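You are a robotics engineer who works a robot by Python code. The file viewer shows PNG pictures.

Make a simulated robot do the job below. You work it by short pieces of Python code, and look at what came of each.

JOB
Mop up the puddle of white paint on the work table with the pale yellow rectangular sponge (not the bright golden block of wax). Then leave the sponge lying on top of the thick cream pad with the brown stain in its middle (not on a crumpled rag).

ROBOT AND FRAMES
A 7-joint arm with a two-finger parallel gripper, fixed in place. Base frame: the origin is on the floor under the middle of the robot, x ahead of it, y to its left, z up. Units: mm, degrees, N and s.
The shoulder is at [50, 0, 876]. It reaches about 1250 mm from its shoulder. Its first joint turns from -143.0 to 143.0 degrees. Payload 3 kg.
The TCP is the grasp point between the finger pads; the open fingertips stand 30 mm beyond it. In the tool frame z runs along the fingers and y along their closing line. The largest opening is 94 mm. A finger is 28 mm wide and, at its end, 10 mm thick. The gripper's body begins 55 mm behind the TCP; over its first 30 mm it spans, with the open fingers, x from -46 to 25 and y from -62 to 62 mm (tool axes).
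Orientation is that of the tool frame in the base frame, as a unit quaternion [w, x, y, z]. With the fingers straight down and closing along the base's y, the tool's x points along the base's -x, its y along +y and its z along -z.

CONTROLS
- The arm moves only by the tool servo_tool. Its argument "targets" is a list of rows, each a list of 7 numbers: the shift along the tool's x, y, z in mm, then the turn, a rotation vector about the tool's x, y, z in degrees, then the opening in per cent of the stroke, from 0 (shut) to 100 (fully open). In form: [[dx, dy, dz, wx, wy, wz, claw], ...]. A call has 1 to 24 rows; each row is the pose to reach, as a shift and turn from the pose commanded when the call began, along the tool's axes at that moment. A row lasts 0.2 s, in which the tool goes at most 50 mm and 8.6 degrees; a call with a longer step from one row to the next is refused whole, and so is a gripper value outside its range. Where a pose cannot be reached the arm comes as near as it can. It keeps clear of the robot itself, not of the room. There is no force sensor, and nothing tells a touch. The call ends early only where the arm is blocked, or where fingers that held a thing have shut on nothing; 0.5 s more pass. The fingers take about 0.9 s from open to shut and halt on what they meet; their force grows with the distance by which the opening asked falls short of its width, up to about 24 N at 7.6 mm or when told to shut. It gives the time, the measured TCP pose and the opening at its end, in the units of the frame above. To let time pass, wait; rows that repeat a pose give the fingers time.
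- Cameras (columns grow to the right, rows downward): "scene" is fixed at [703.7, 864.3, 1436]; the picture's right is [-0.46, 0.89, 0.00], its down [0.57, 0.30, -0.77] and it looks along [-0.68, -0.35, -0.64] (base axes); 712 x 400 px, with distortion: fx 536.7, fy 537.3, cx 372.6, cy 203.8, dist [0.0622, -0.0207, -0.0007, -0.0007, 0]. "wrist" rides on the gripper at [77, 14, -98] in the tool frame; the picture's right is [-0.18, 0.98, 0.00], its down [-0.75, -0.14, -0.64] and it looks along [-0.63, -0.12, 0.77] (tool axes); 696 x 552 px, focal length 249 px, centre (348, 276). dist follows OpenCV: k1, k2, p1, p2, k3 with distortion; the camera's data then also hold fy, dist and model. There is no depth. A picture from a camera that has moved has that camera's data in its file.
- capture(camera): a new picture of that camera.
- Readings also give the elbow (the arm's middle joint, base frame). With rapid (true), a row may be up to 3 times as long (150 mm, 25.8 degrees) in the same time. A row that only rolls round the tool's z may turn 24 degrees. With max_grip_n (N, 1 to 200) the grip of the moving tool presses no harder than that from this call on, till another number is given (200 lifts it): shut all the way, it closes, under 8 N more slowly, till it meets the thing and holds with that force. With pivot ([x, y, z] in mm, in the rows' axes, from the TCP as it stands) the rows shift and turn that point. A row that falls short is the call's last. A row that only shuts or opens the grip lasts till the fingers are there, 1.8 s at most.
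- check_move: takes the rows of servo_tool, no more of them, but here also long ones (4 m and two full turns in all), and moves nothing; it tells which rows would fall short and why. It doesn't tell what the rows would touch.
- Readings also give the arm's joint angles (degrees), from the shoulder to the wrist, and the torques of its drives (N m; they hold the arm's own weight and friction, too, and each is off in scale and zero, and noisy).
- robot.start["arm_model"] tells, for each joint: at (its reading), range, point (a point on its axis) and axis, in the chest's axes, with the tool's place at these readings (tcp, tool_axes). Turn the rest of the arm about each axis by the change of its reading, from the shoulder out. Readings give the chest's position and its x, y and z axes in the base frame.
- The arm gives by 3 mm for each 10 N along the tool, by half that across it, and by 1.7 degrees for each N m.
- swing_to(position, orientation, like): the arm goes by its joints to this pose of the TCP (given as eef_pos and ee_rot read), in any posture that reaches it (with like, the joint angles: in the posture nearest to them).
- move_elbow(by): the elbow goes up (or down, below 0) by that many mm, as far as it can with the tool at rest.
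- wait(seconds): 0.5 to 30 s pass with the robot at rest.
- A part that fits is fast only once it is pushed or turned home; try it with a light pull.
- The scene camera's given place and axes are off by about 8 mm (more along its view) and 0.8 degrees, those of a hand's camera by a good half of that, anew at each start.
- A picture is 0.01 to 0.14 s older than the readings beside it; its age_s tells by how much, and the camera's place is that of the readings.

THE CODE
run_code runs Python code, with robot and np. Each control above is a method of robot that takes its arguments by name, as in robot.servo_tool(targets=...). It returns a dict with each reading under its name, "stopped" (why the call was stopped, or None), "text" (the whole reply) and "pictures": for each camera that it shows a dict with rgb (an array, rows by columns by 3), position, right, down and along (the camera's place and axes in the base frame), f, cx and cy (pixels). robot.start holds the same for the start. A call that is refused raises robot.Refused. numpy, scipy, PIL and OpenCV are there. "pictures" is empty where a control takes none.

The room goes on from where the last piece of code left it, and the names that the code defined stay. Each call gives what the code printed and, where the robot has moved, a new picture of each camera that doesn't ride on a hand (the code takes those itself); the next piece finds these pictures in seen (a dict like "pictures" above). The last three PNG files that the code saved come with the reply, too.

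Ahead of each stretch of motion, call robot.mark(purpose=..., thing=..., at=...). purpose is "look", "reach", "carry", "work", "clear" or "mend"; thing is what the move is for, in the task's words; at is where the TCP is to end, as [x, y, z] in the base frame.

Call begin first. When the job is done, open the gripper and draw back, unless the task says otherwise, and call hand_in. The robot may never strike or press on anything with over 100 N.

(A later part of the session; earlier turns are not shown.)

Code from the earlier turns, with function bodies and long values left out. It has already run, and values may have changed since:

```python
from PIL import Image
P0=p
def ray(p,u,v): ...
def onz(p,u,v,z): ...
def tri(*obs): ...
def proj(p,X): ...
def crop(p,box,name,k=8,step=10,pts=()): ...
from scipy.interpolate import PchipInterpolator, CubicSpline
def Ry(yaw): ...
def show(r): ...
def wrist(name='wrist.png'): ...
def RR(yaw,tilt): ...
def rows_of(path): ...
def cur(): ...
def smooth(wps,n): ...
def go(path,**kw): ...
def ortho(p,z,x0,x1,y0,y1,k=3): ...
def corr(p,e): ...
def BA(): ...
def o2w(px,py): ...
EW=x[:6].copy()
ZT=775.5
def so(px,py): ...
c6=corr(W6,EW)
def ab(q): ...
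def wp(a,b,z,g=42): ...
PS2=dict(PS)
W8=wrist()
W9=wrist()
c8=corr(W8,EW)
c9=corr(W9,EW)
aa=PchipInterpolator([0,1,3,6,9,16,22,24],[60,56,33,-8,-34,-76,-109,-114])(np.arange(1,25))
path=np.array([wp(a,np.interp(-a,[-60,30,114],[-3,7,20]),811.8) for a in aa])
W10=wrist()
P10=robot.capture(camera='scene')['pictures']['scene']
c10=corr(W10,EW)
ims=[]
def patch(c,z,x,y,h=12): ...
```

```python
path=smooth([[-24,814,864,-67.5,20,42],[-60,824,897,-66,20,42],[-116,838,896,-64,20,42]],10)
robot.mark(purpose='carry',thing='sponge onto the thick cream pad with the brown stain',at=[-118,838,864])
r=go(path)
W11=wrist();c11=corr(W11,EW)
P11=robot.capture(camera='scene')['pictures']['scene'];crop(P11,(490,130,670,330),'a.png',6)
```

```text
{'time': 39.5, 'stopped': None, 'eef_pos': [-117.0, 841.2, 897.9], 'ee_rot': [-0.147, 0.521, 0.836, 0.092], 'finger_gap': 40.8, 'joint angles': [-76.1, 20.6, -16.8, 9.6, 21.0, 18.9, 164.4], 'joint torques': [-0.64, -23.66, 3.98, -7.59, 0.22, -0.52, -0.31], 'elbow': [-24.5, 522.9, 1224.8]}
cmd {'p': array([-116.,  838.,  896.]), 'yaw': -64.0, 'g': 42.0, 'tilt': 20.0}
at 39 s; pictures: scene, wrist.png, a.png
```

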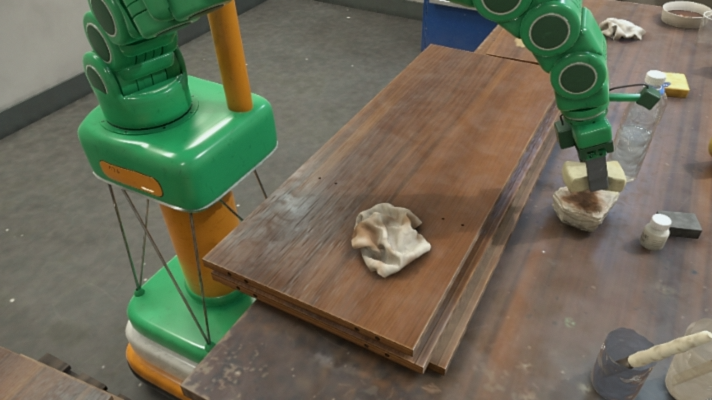

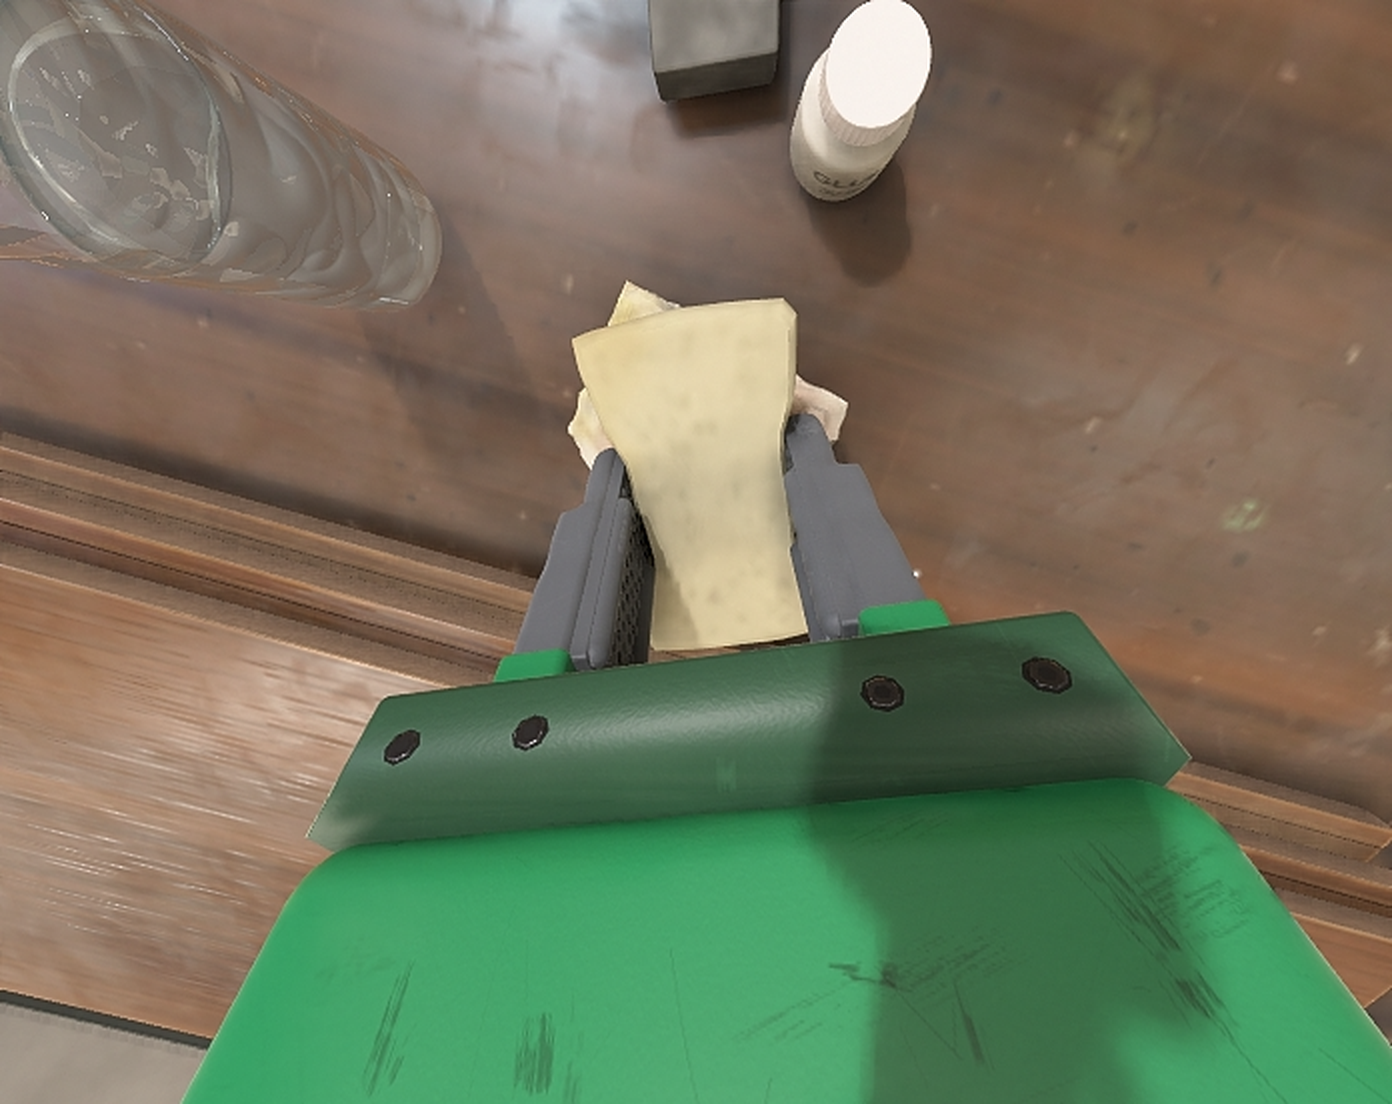

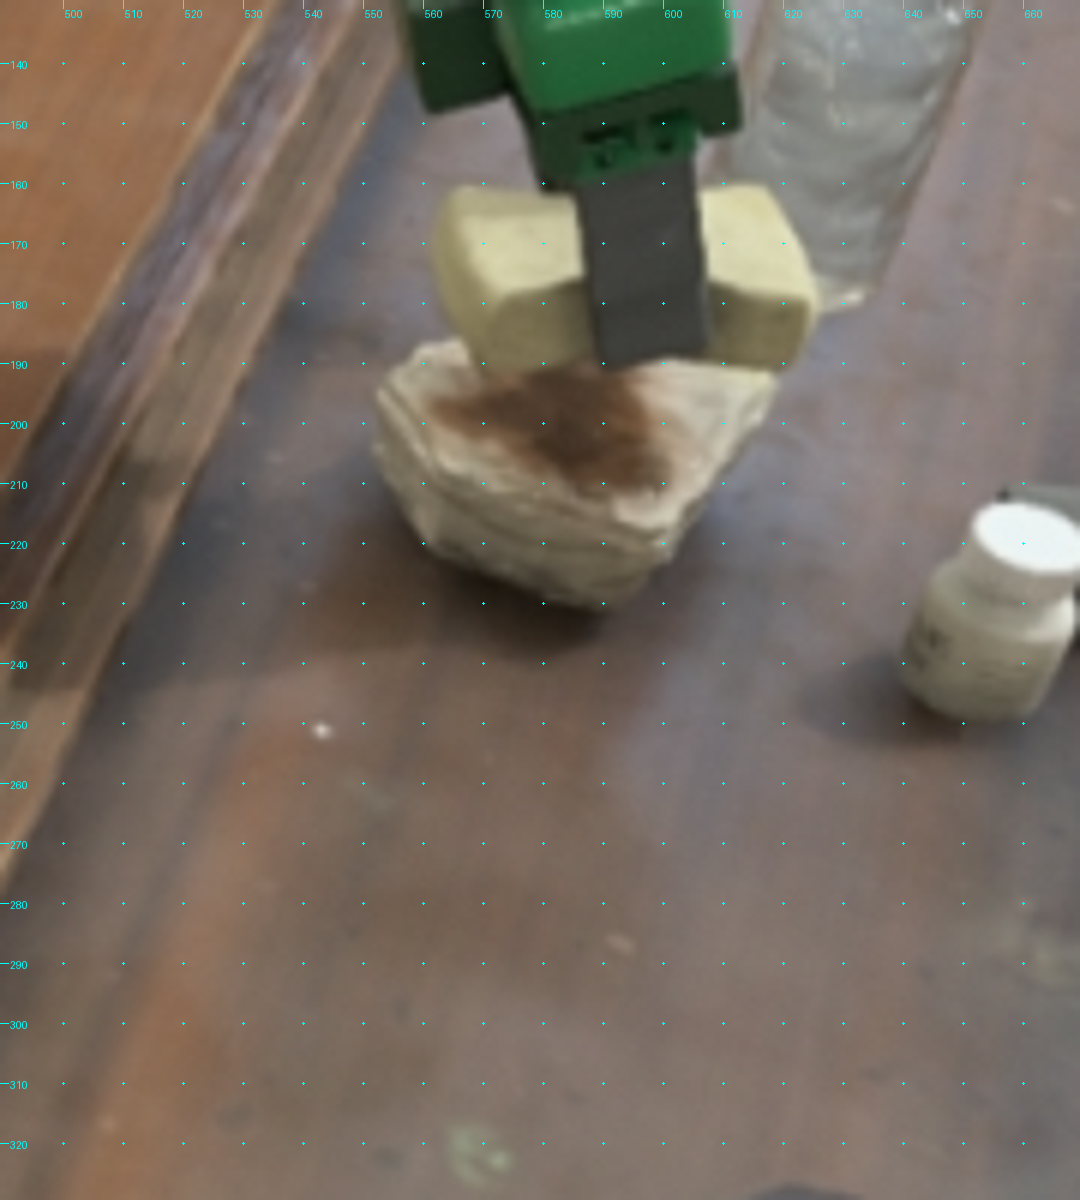

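```python
h=lambda u,v:(u/2-.5,v/2-.5)
print(tri((c11,*h(848,402)),(c10,*h(480,152)),(c8,*h(305,132)),(c6,*h(163,153)),(PS2,600,217)))
print(tri((c11,*h(848,402)),(c10,*h(480,152))))
print(tri((c11,*h(627,281)),(PS2,618.5,192)))
print(tri((c11,*h(568,430)),(PS2,588,180)))
print(tri((c10,*h(322,541)),(c8,*h(195,520)),(c6,*h(90,529)),(PS2,552.5,194)))
print('speck',tri((c11,*h(917,574)),(PS2,543,251)))
print('mark',tri((c11,*h(1100,428)),(PS2,593,286.5),(c10,*h(1018,229)),(c8,*h(886,211)),(c6,*h(774,226))))
crop(W10,(0,0,300,290),'a.png',4,step=20)
```

```text
(array([-81. , 877. , 821.8]), [2.5, 1.3, 1.0, 1.2, 2.1])
(array([-81. , 878.3, 818.5]), [1.3, 1.3])
(array([-167.6,  894.2,  821.7]), [1.6, 1.6])
(array([-178.4,  839.5,  822. ]), [1.3, 1.3])
(array([-119.1,  790. ,  816.2]), [0.9, 1.6, 0.6, 1.2])
speck (array([ -7.2, 809.7, 776.8]), [2.2, 2.2])
mark (array([ 36.1, 897.5, 778.1]), [2.3, 1.1, 1.1, 1.2, 0.8])
at 39 s; pictures: a.png
```

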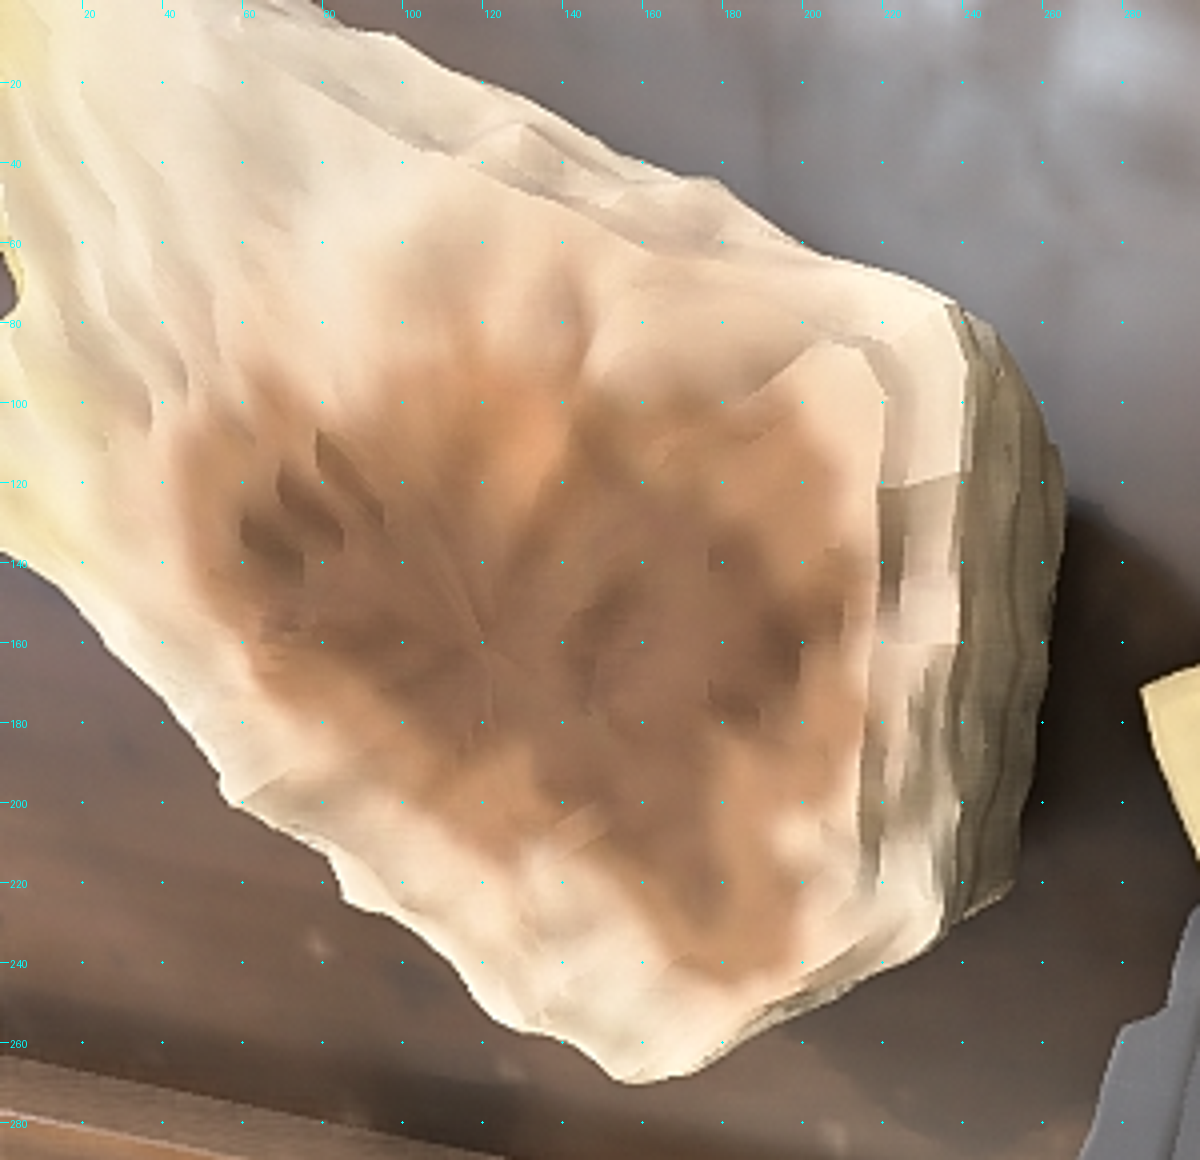

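```python
robot.mark(purpose='carry',thing='sponge onto the thick cream pad with the brown stain',at=[-121,837,861])
r=go(smooth([[-121,837,861,-64,20,42]],6))
W12=wrist()
P12=robot.capture(camera='scene')['pictures']['scene'];crop(P12,(530,140,660,250),'a.png',9)
```

```text
{'time': 40.9, 'stopped': None, 'eef_pos': [-121.7, 837.0, 861.9], 'ee_rot': [-0.147, 0.521, 0.836, 0.092], 'finger_gap': 40.8, 'joint angles': [-76.3, 21.2, -17.4, 10.3, 21.1, 17.5, 164.4], 'joint torques': [-0.02, -22.33, 3.75, -7.31, 0.12, -0.27, -0.18], 'elbow': [-27.9, 528.8, 1204.2]}
cmd {'p': array([-121.,  837.,  861.]), 'yaw': -64.0, 'g': 42.0, 'tilt': 20.0}
at 41 s; pictures: scene, wrist.png, a.png
```

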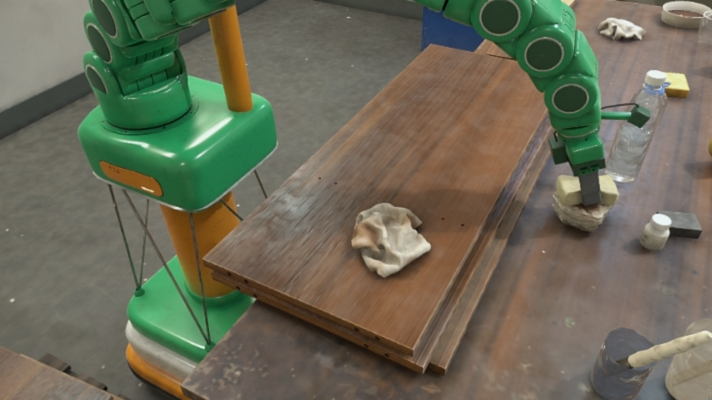

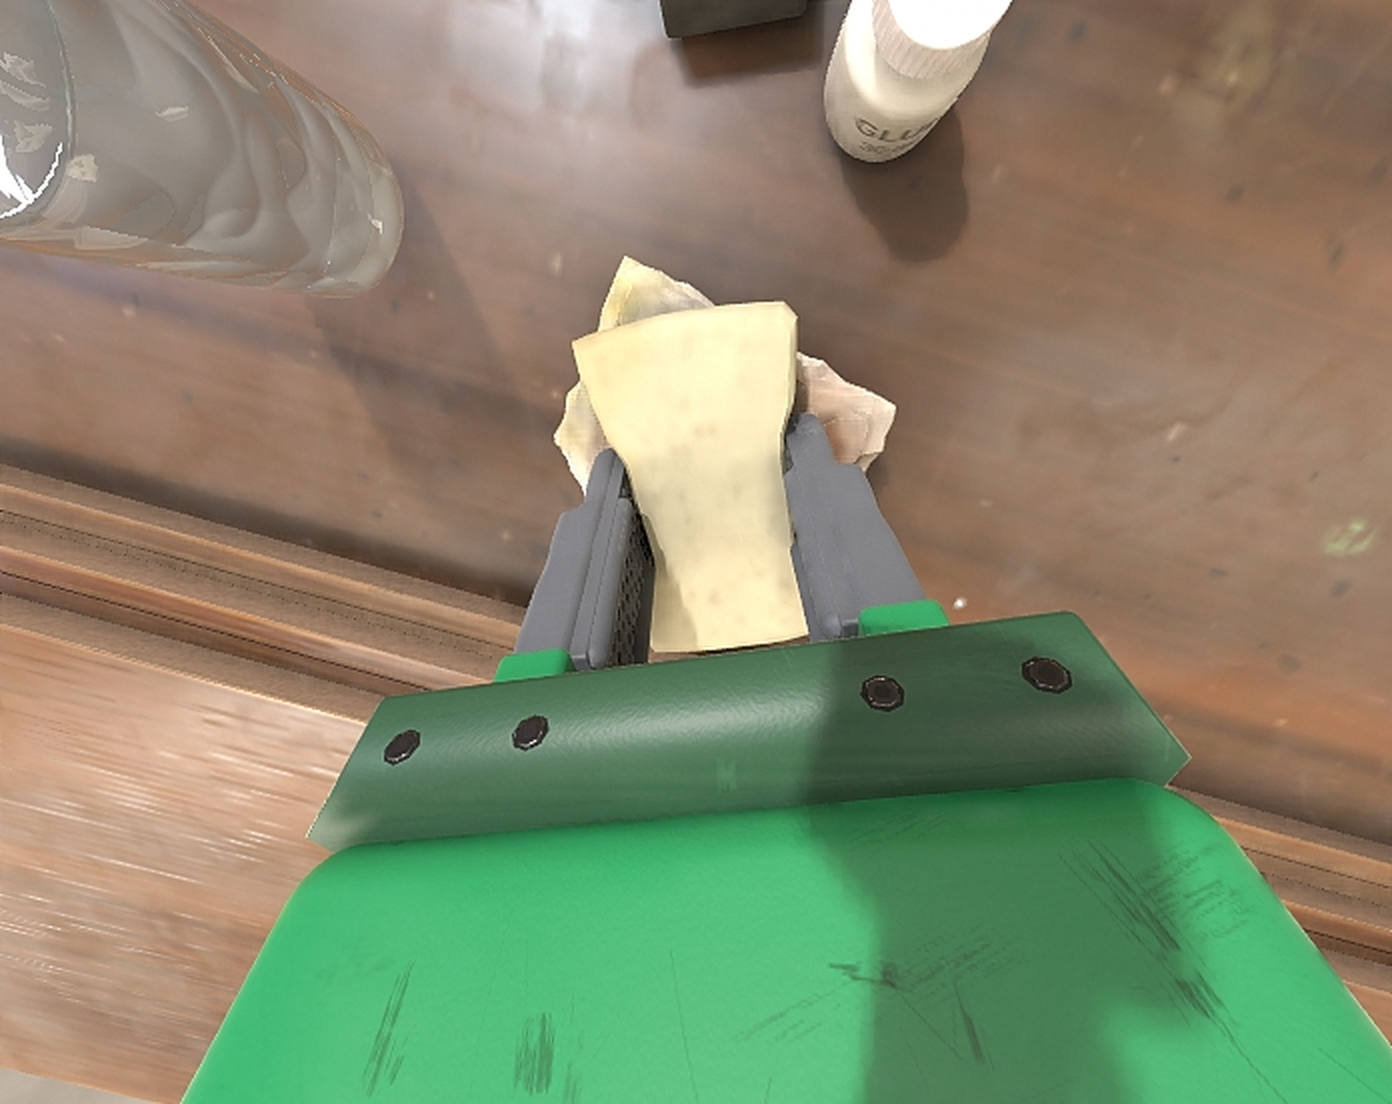

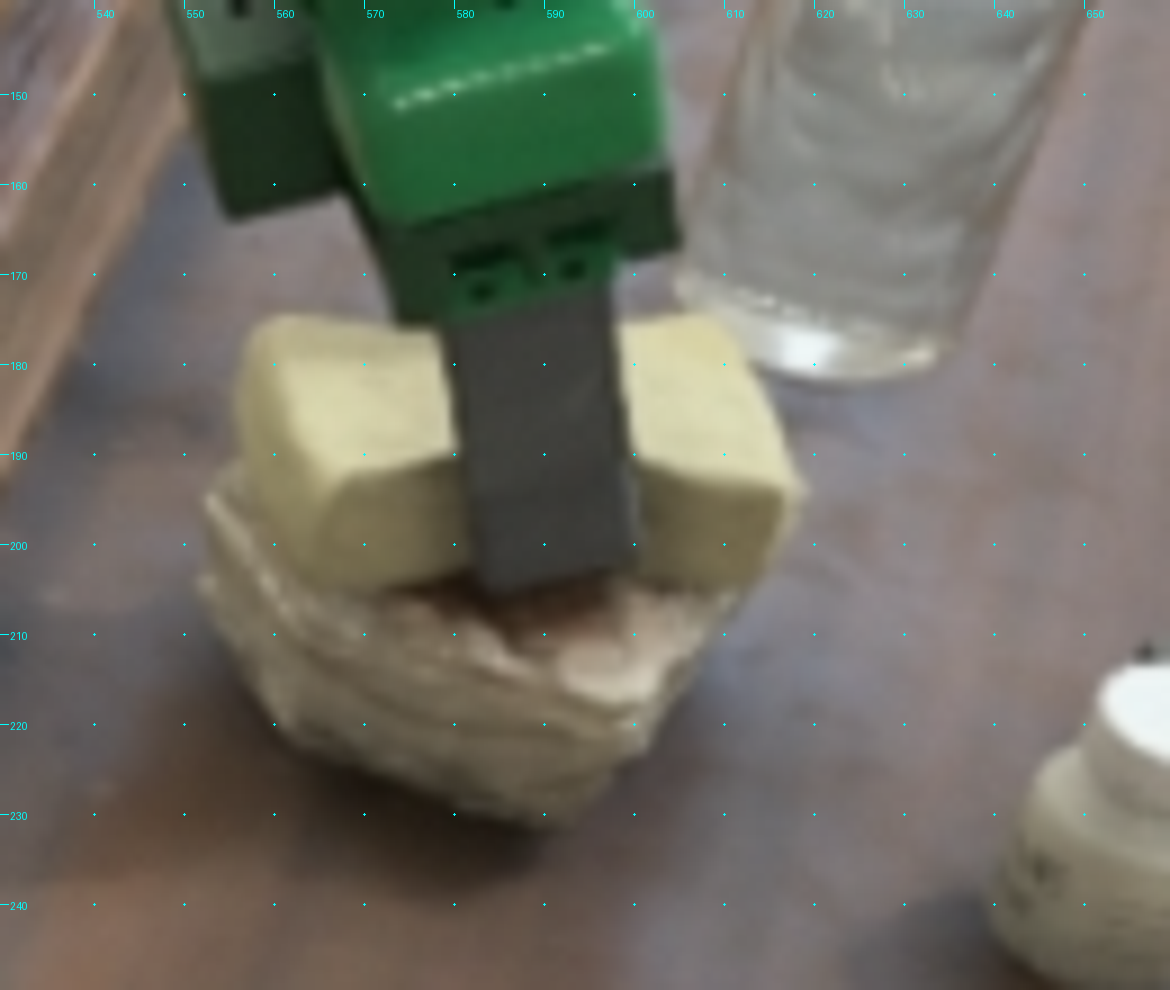

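```python
op=[[-121,837,861,-64,20,g] for g in(52,64,78,90)]
up=smooth([[-116,827,905,-64,20,100],[-92,780,990,-64,20,100]],8);up[:,5]=100
path=np.vstack([op,up])
print(robot.check_move(targets=rows_of(path))['text'])
robot.mark(purpose='clear',thing='sponge on the cream pad',at=[-92,780,990])
r=go(path)
W13=wrist()
P13=robot.capture(camera='scene')['pictures']['scene'];crop(P13,(490,150,712,350),'a.png',6)
Image.fromarray(np.vstack([P0['rgb'],P13['rgb']])).resize((1068,1200),Image.LANCZOS).save('b.png')
```

```text
every row is in reach
{'time': 44.6, 'stopped': None, 'eef_pos': [-93.9, 781.2, 991.2], 'ee_rot': [-0.147, 0.52, 0.836, 0.093], 'finger_gap': 94.0, 'joint angles': [-77.8, 14.9, -15.8, 14.2, 31.0, 18.9, 155.5], 'joint torques': [-1.34, -20.25, 4.78, -9.98, 0.33, -0.3, -0.27], 'elbow': [-31.1, 460.9, 1321.5]}
cmd {'p': array([-92., 780., 990.]), 'yaw': -64.0, 'g': 100.0, 'tilt': 20.0}
at 45 s; pictures: scene, wrist.png, a.png, b.png
```

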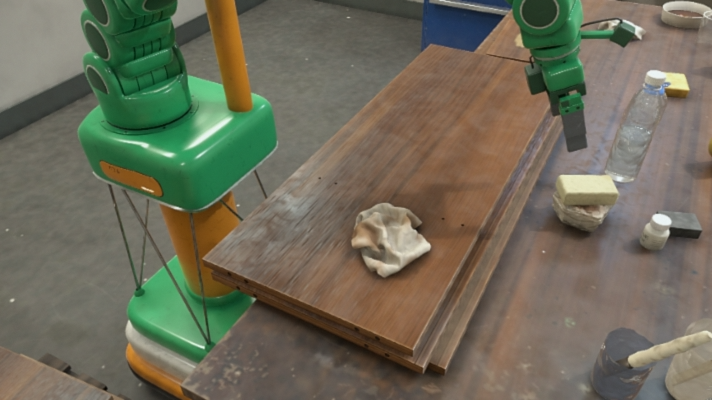

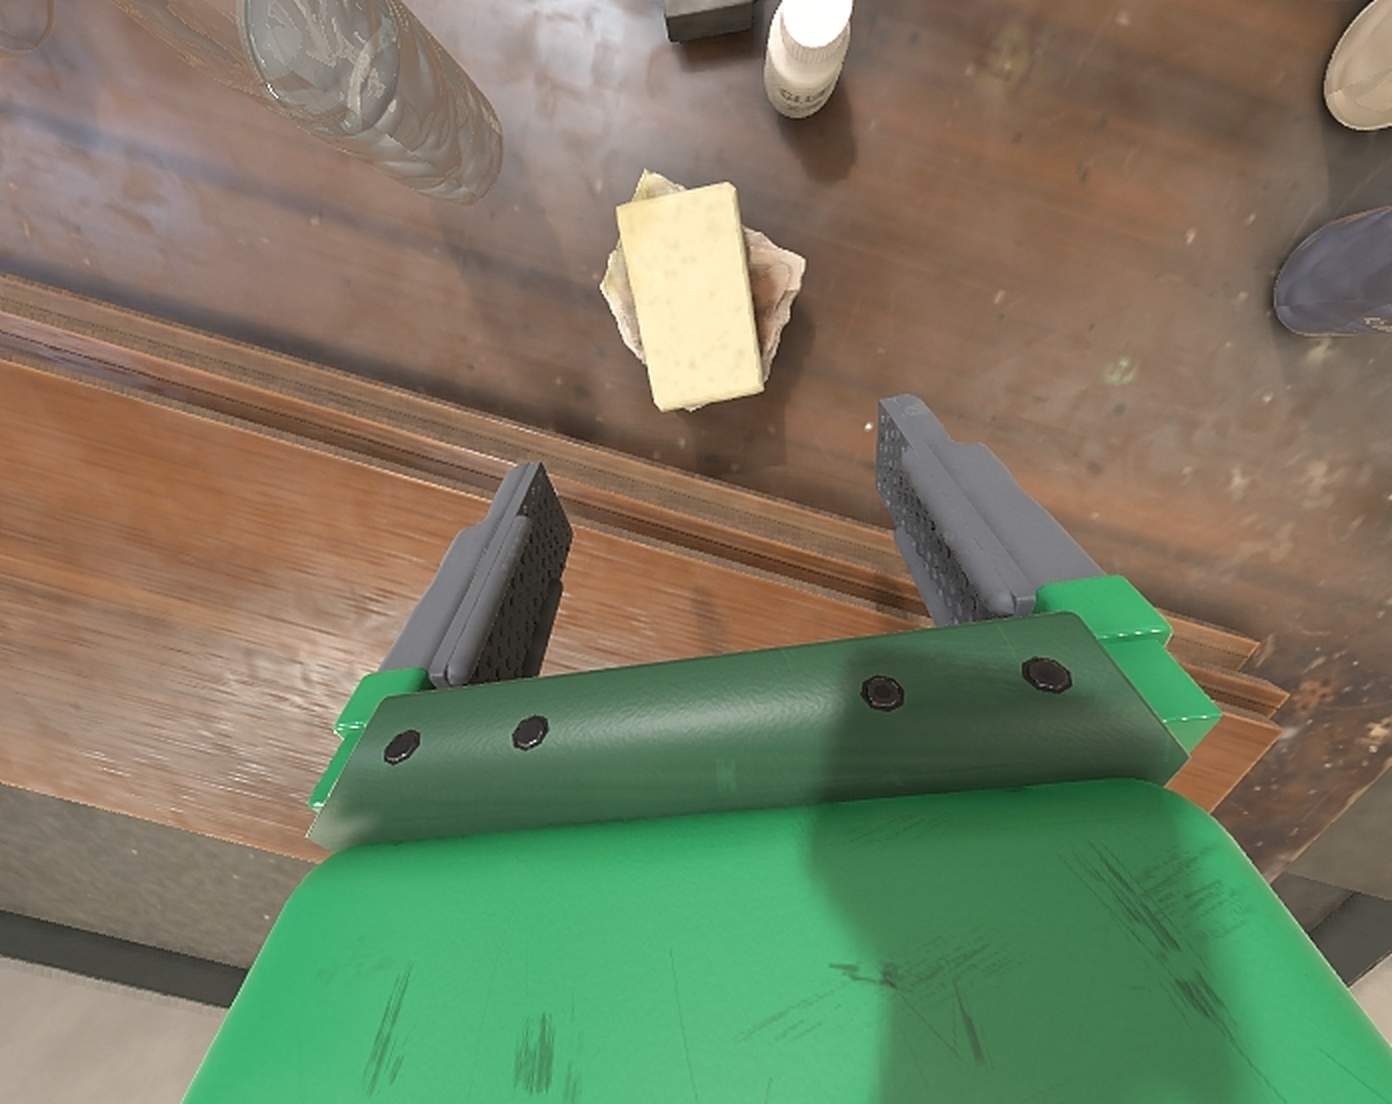

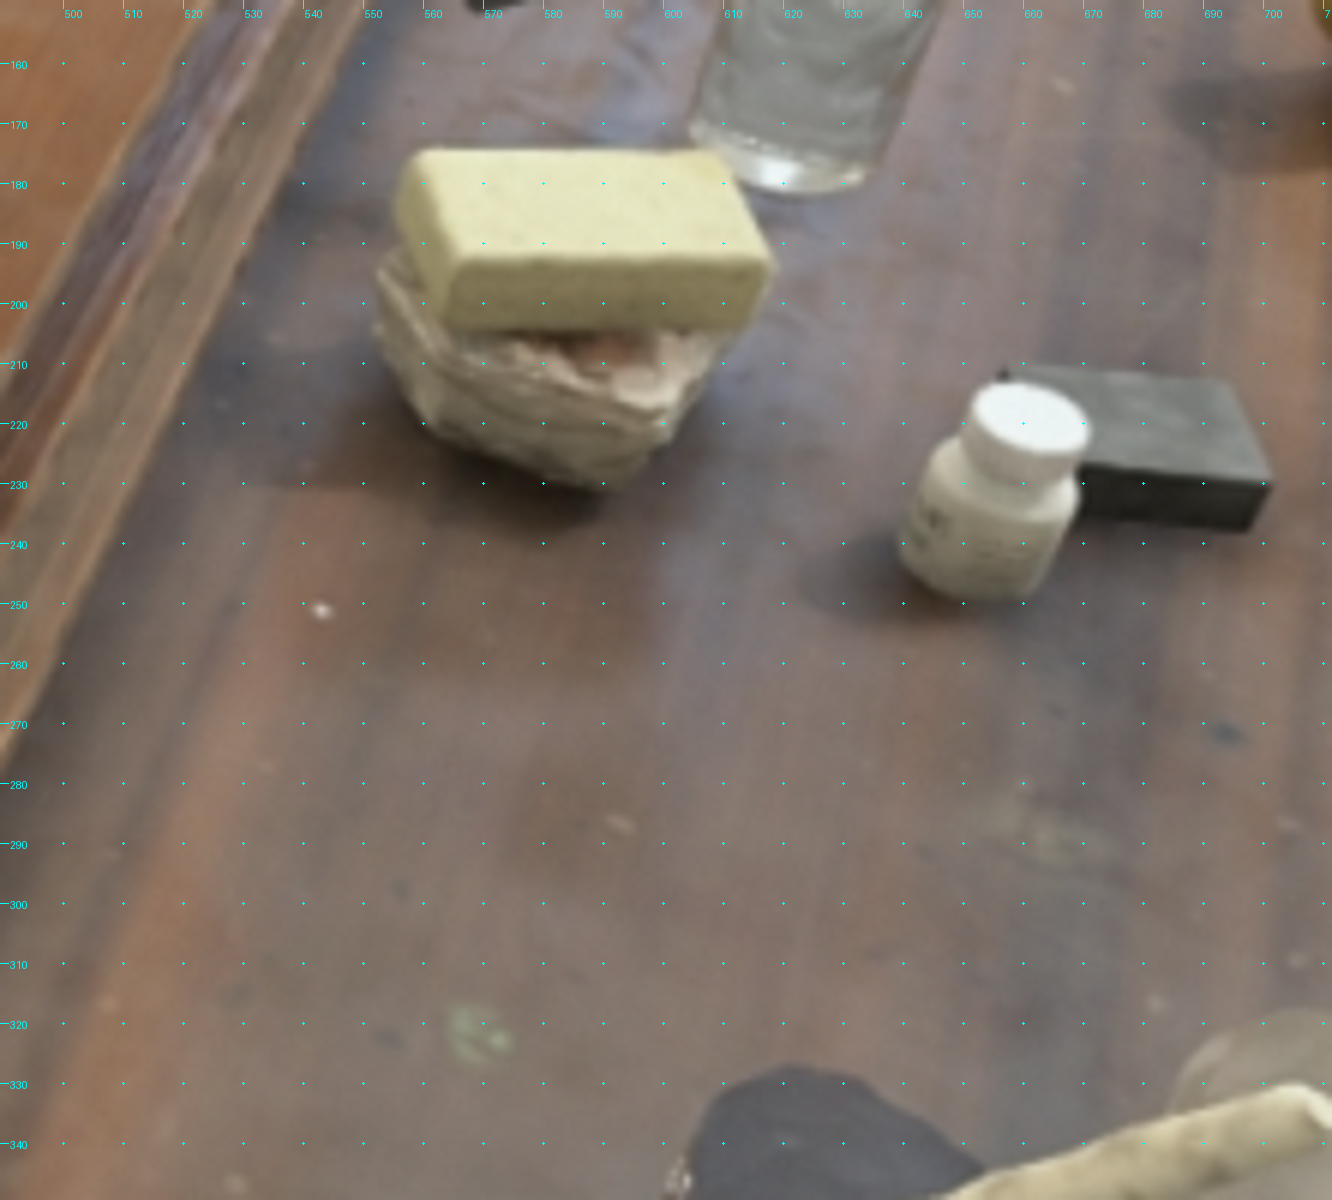

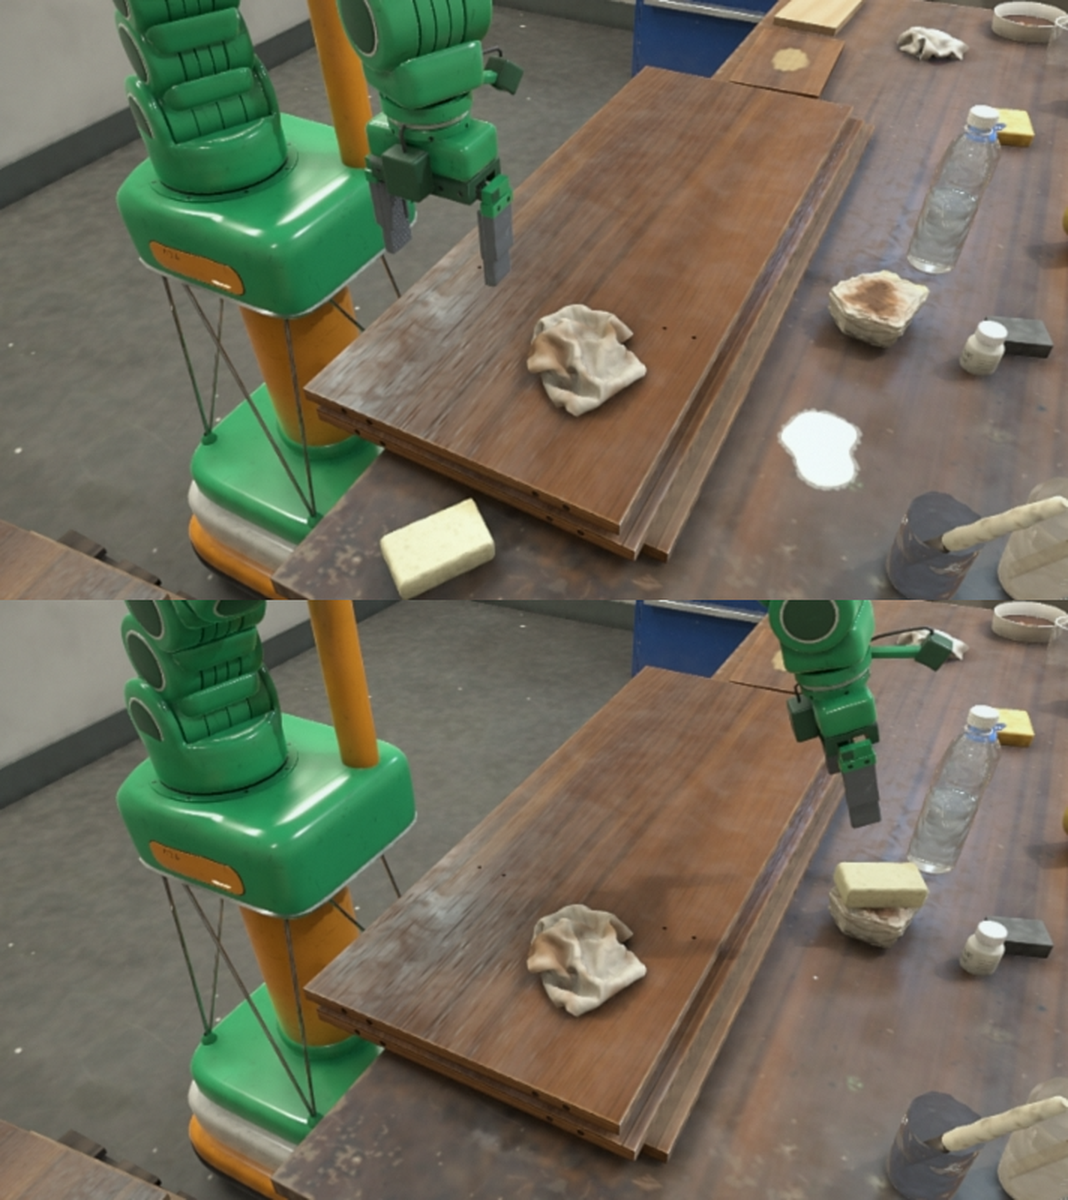

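Request:
hand_in()

```text
Handed in.
```

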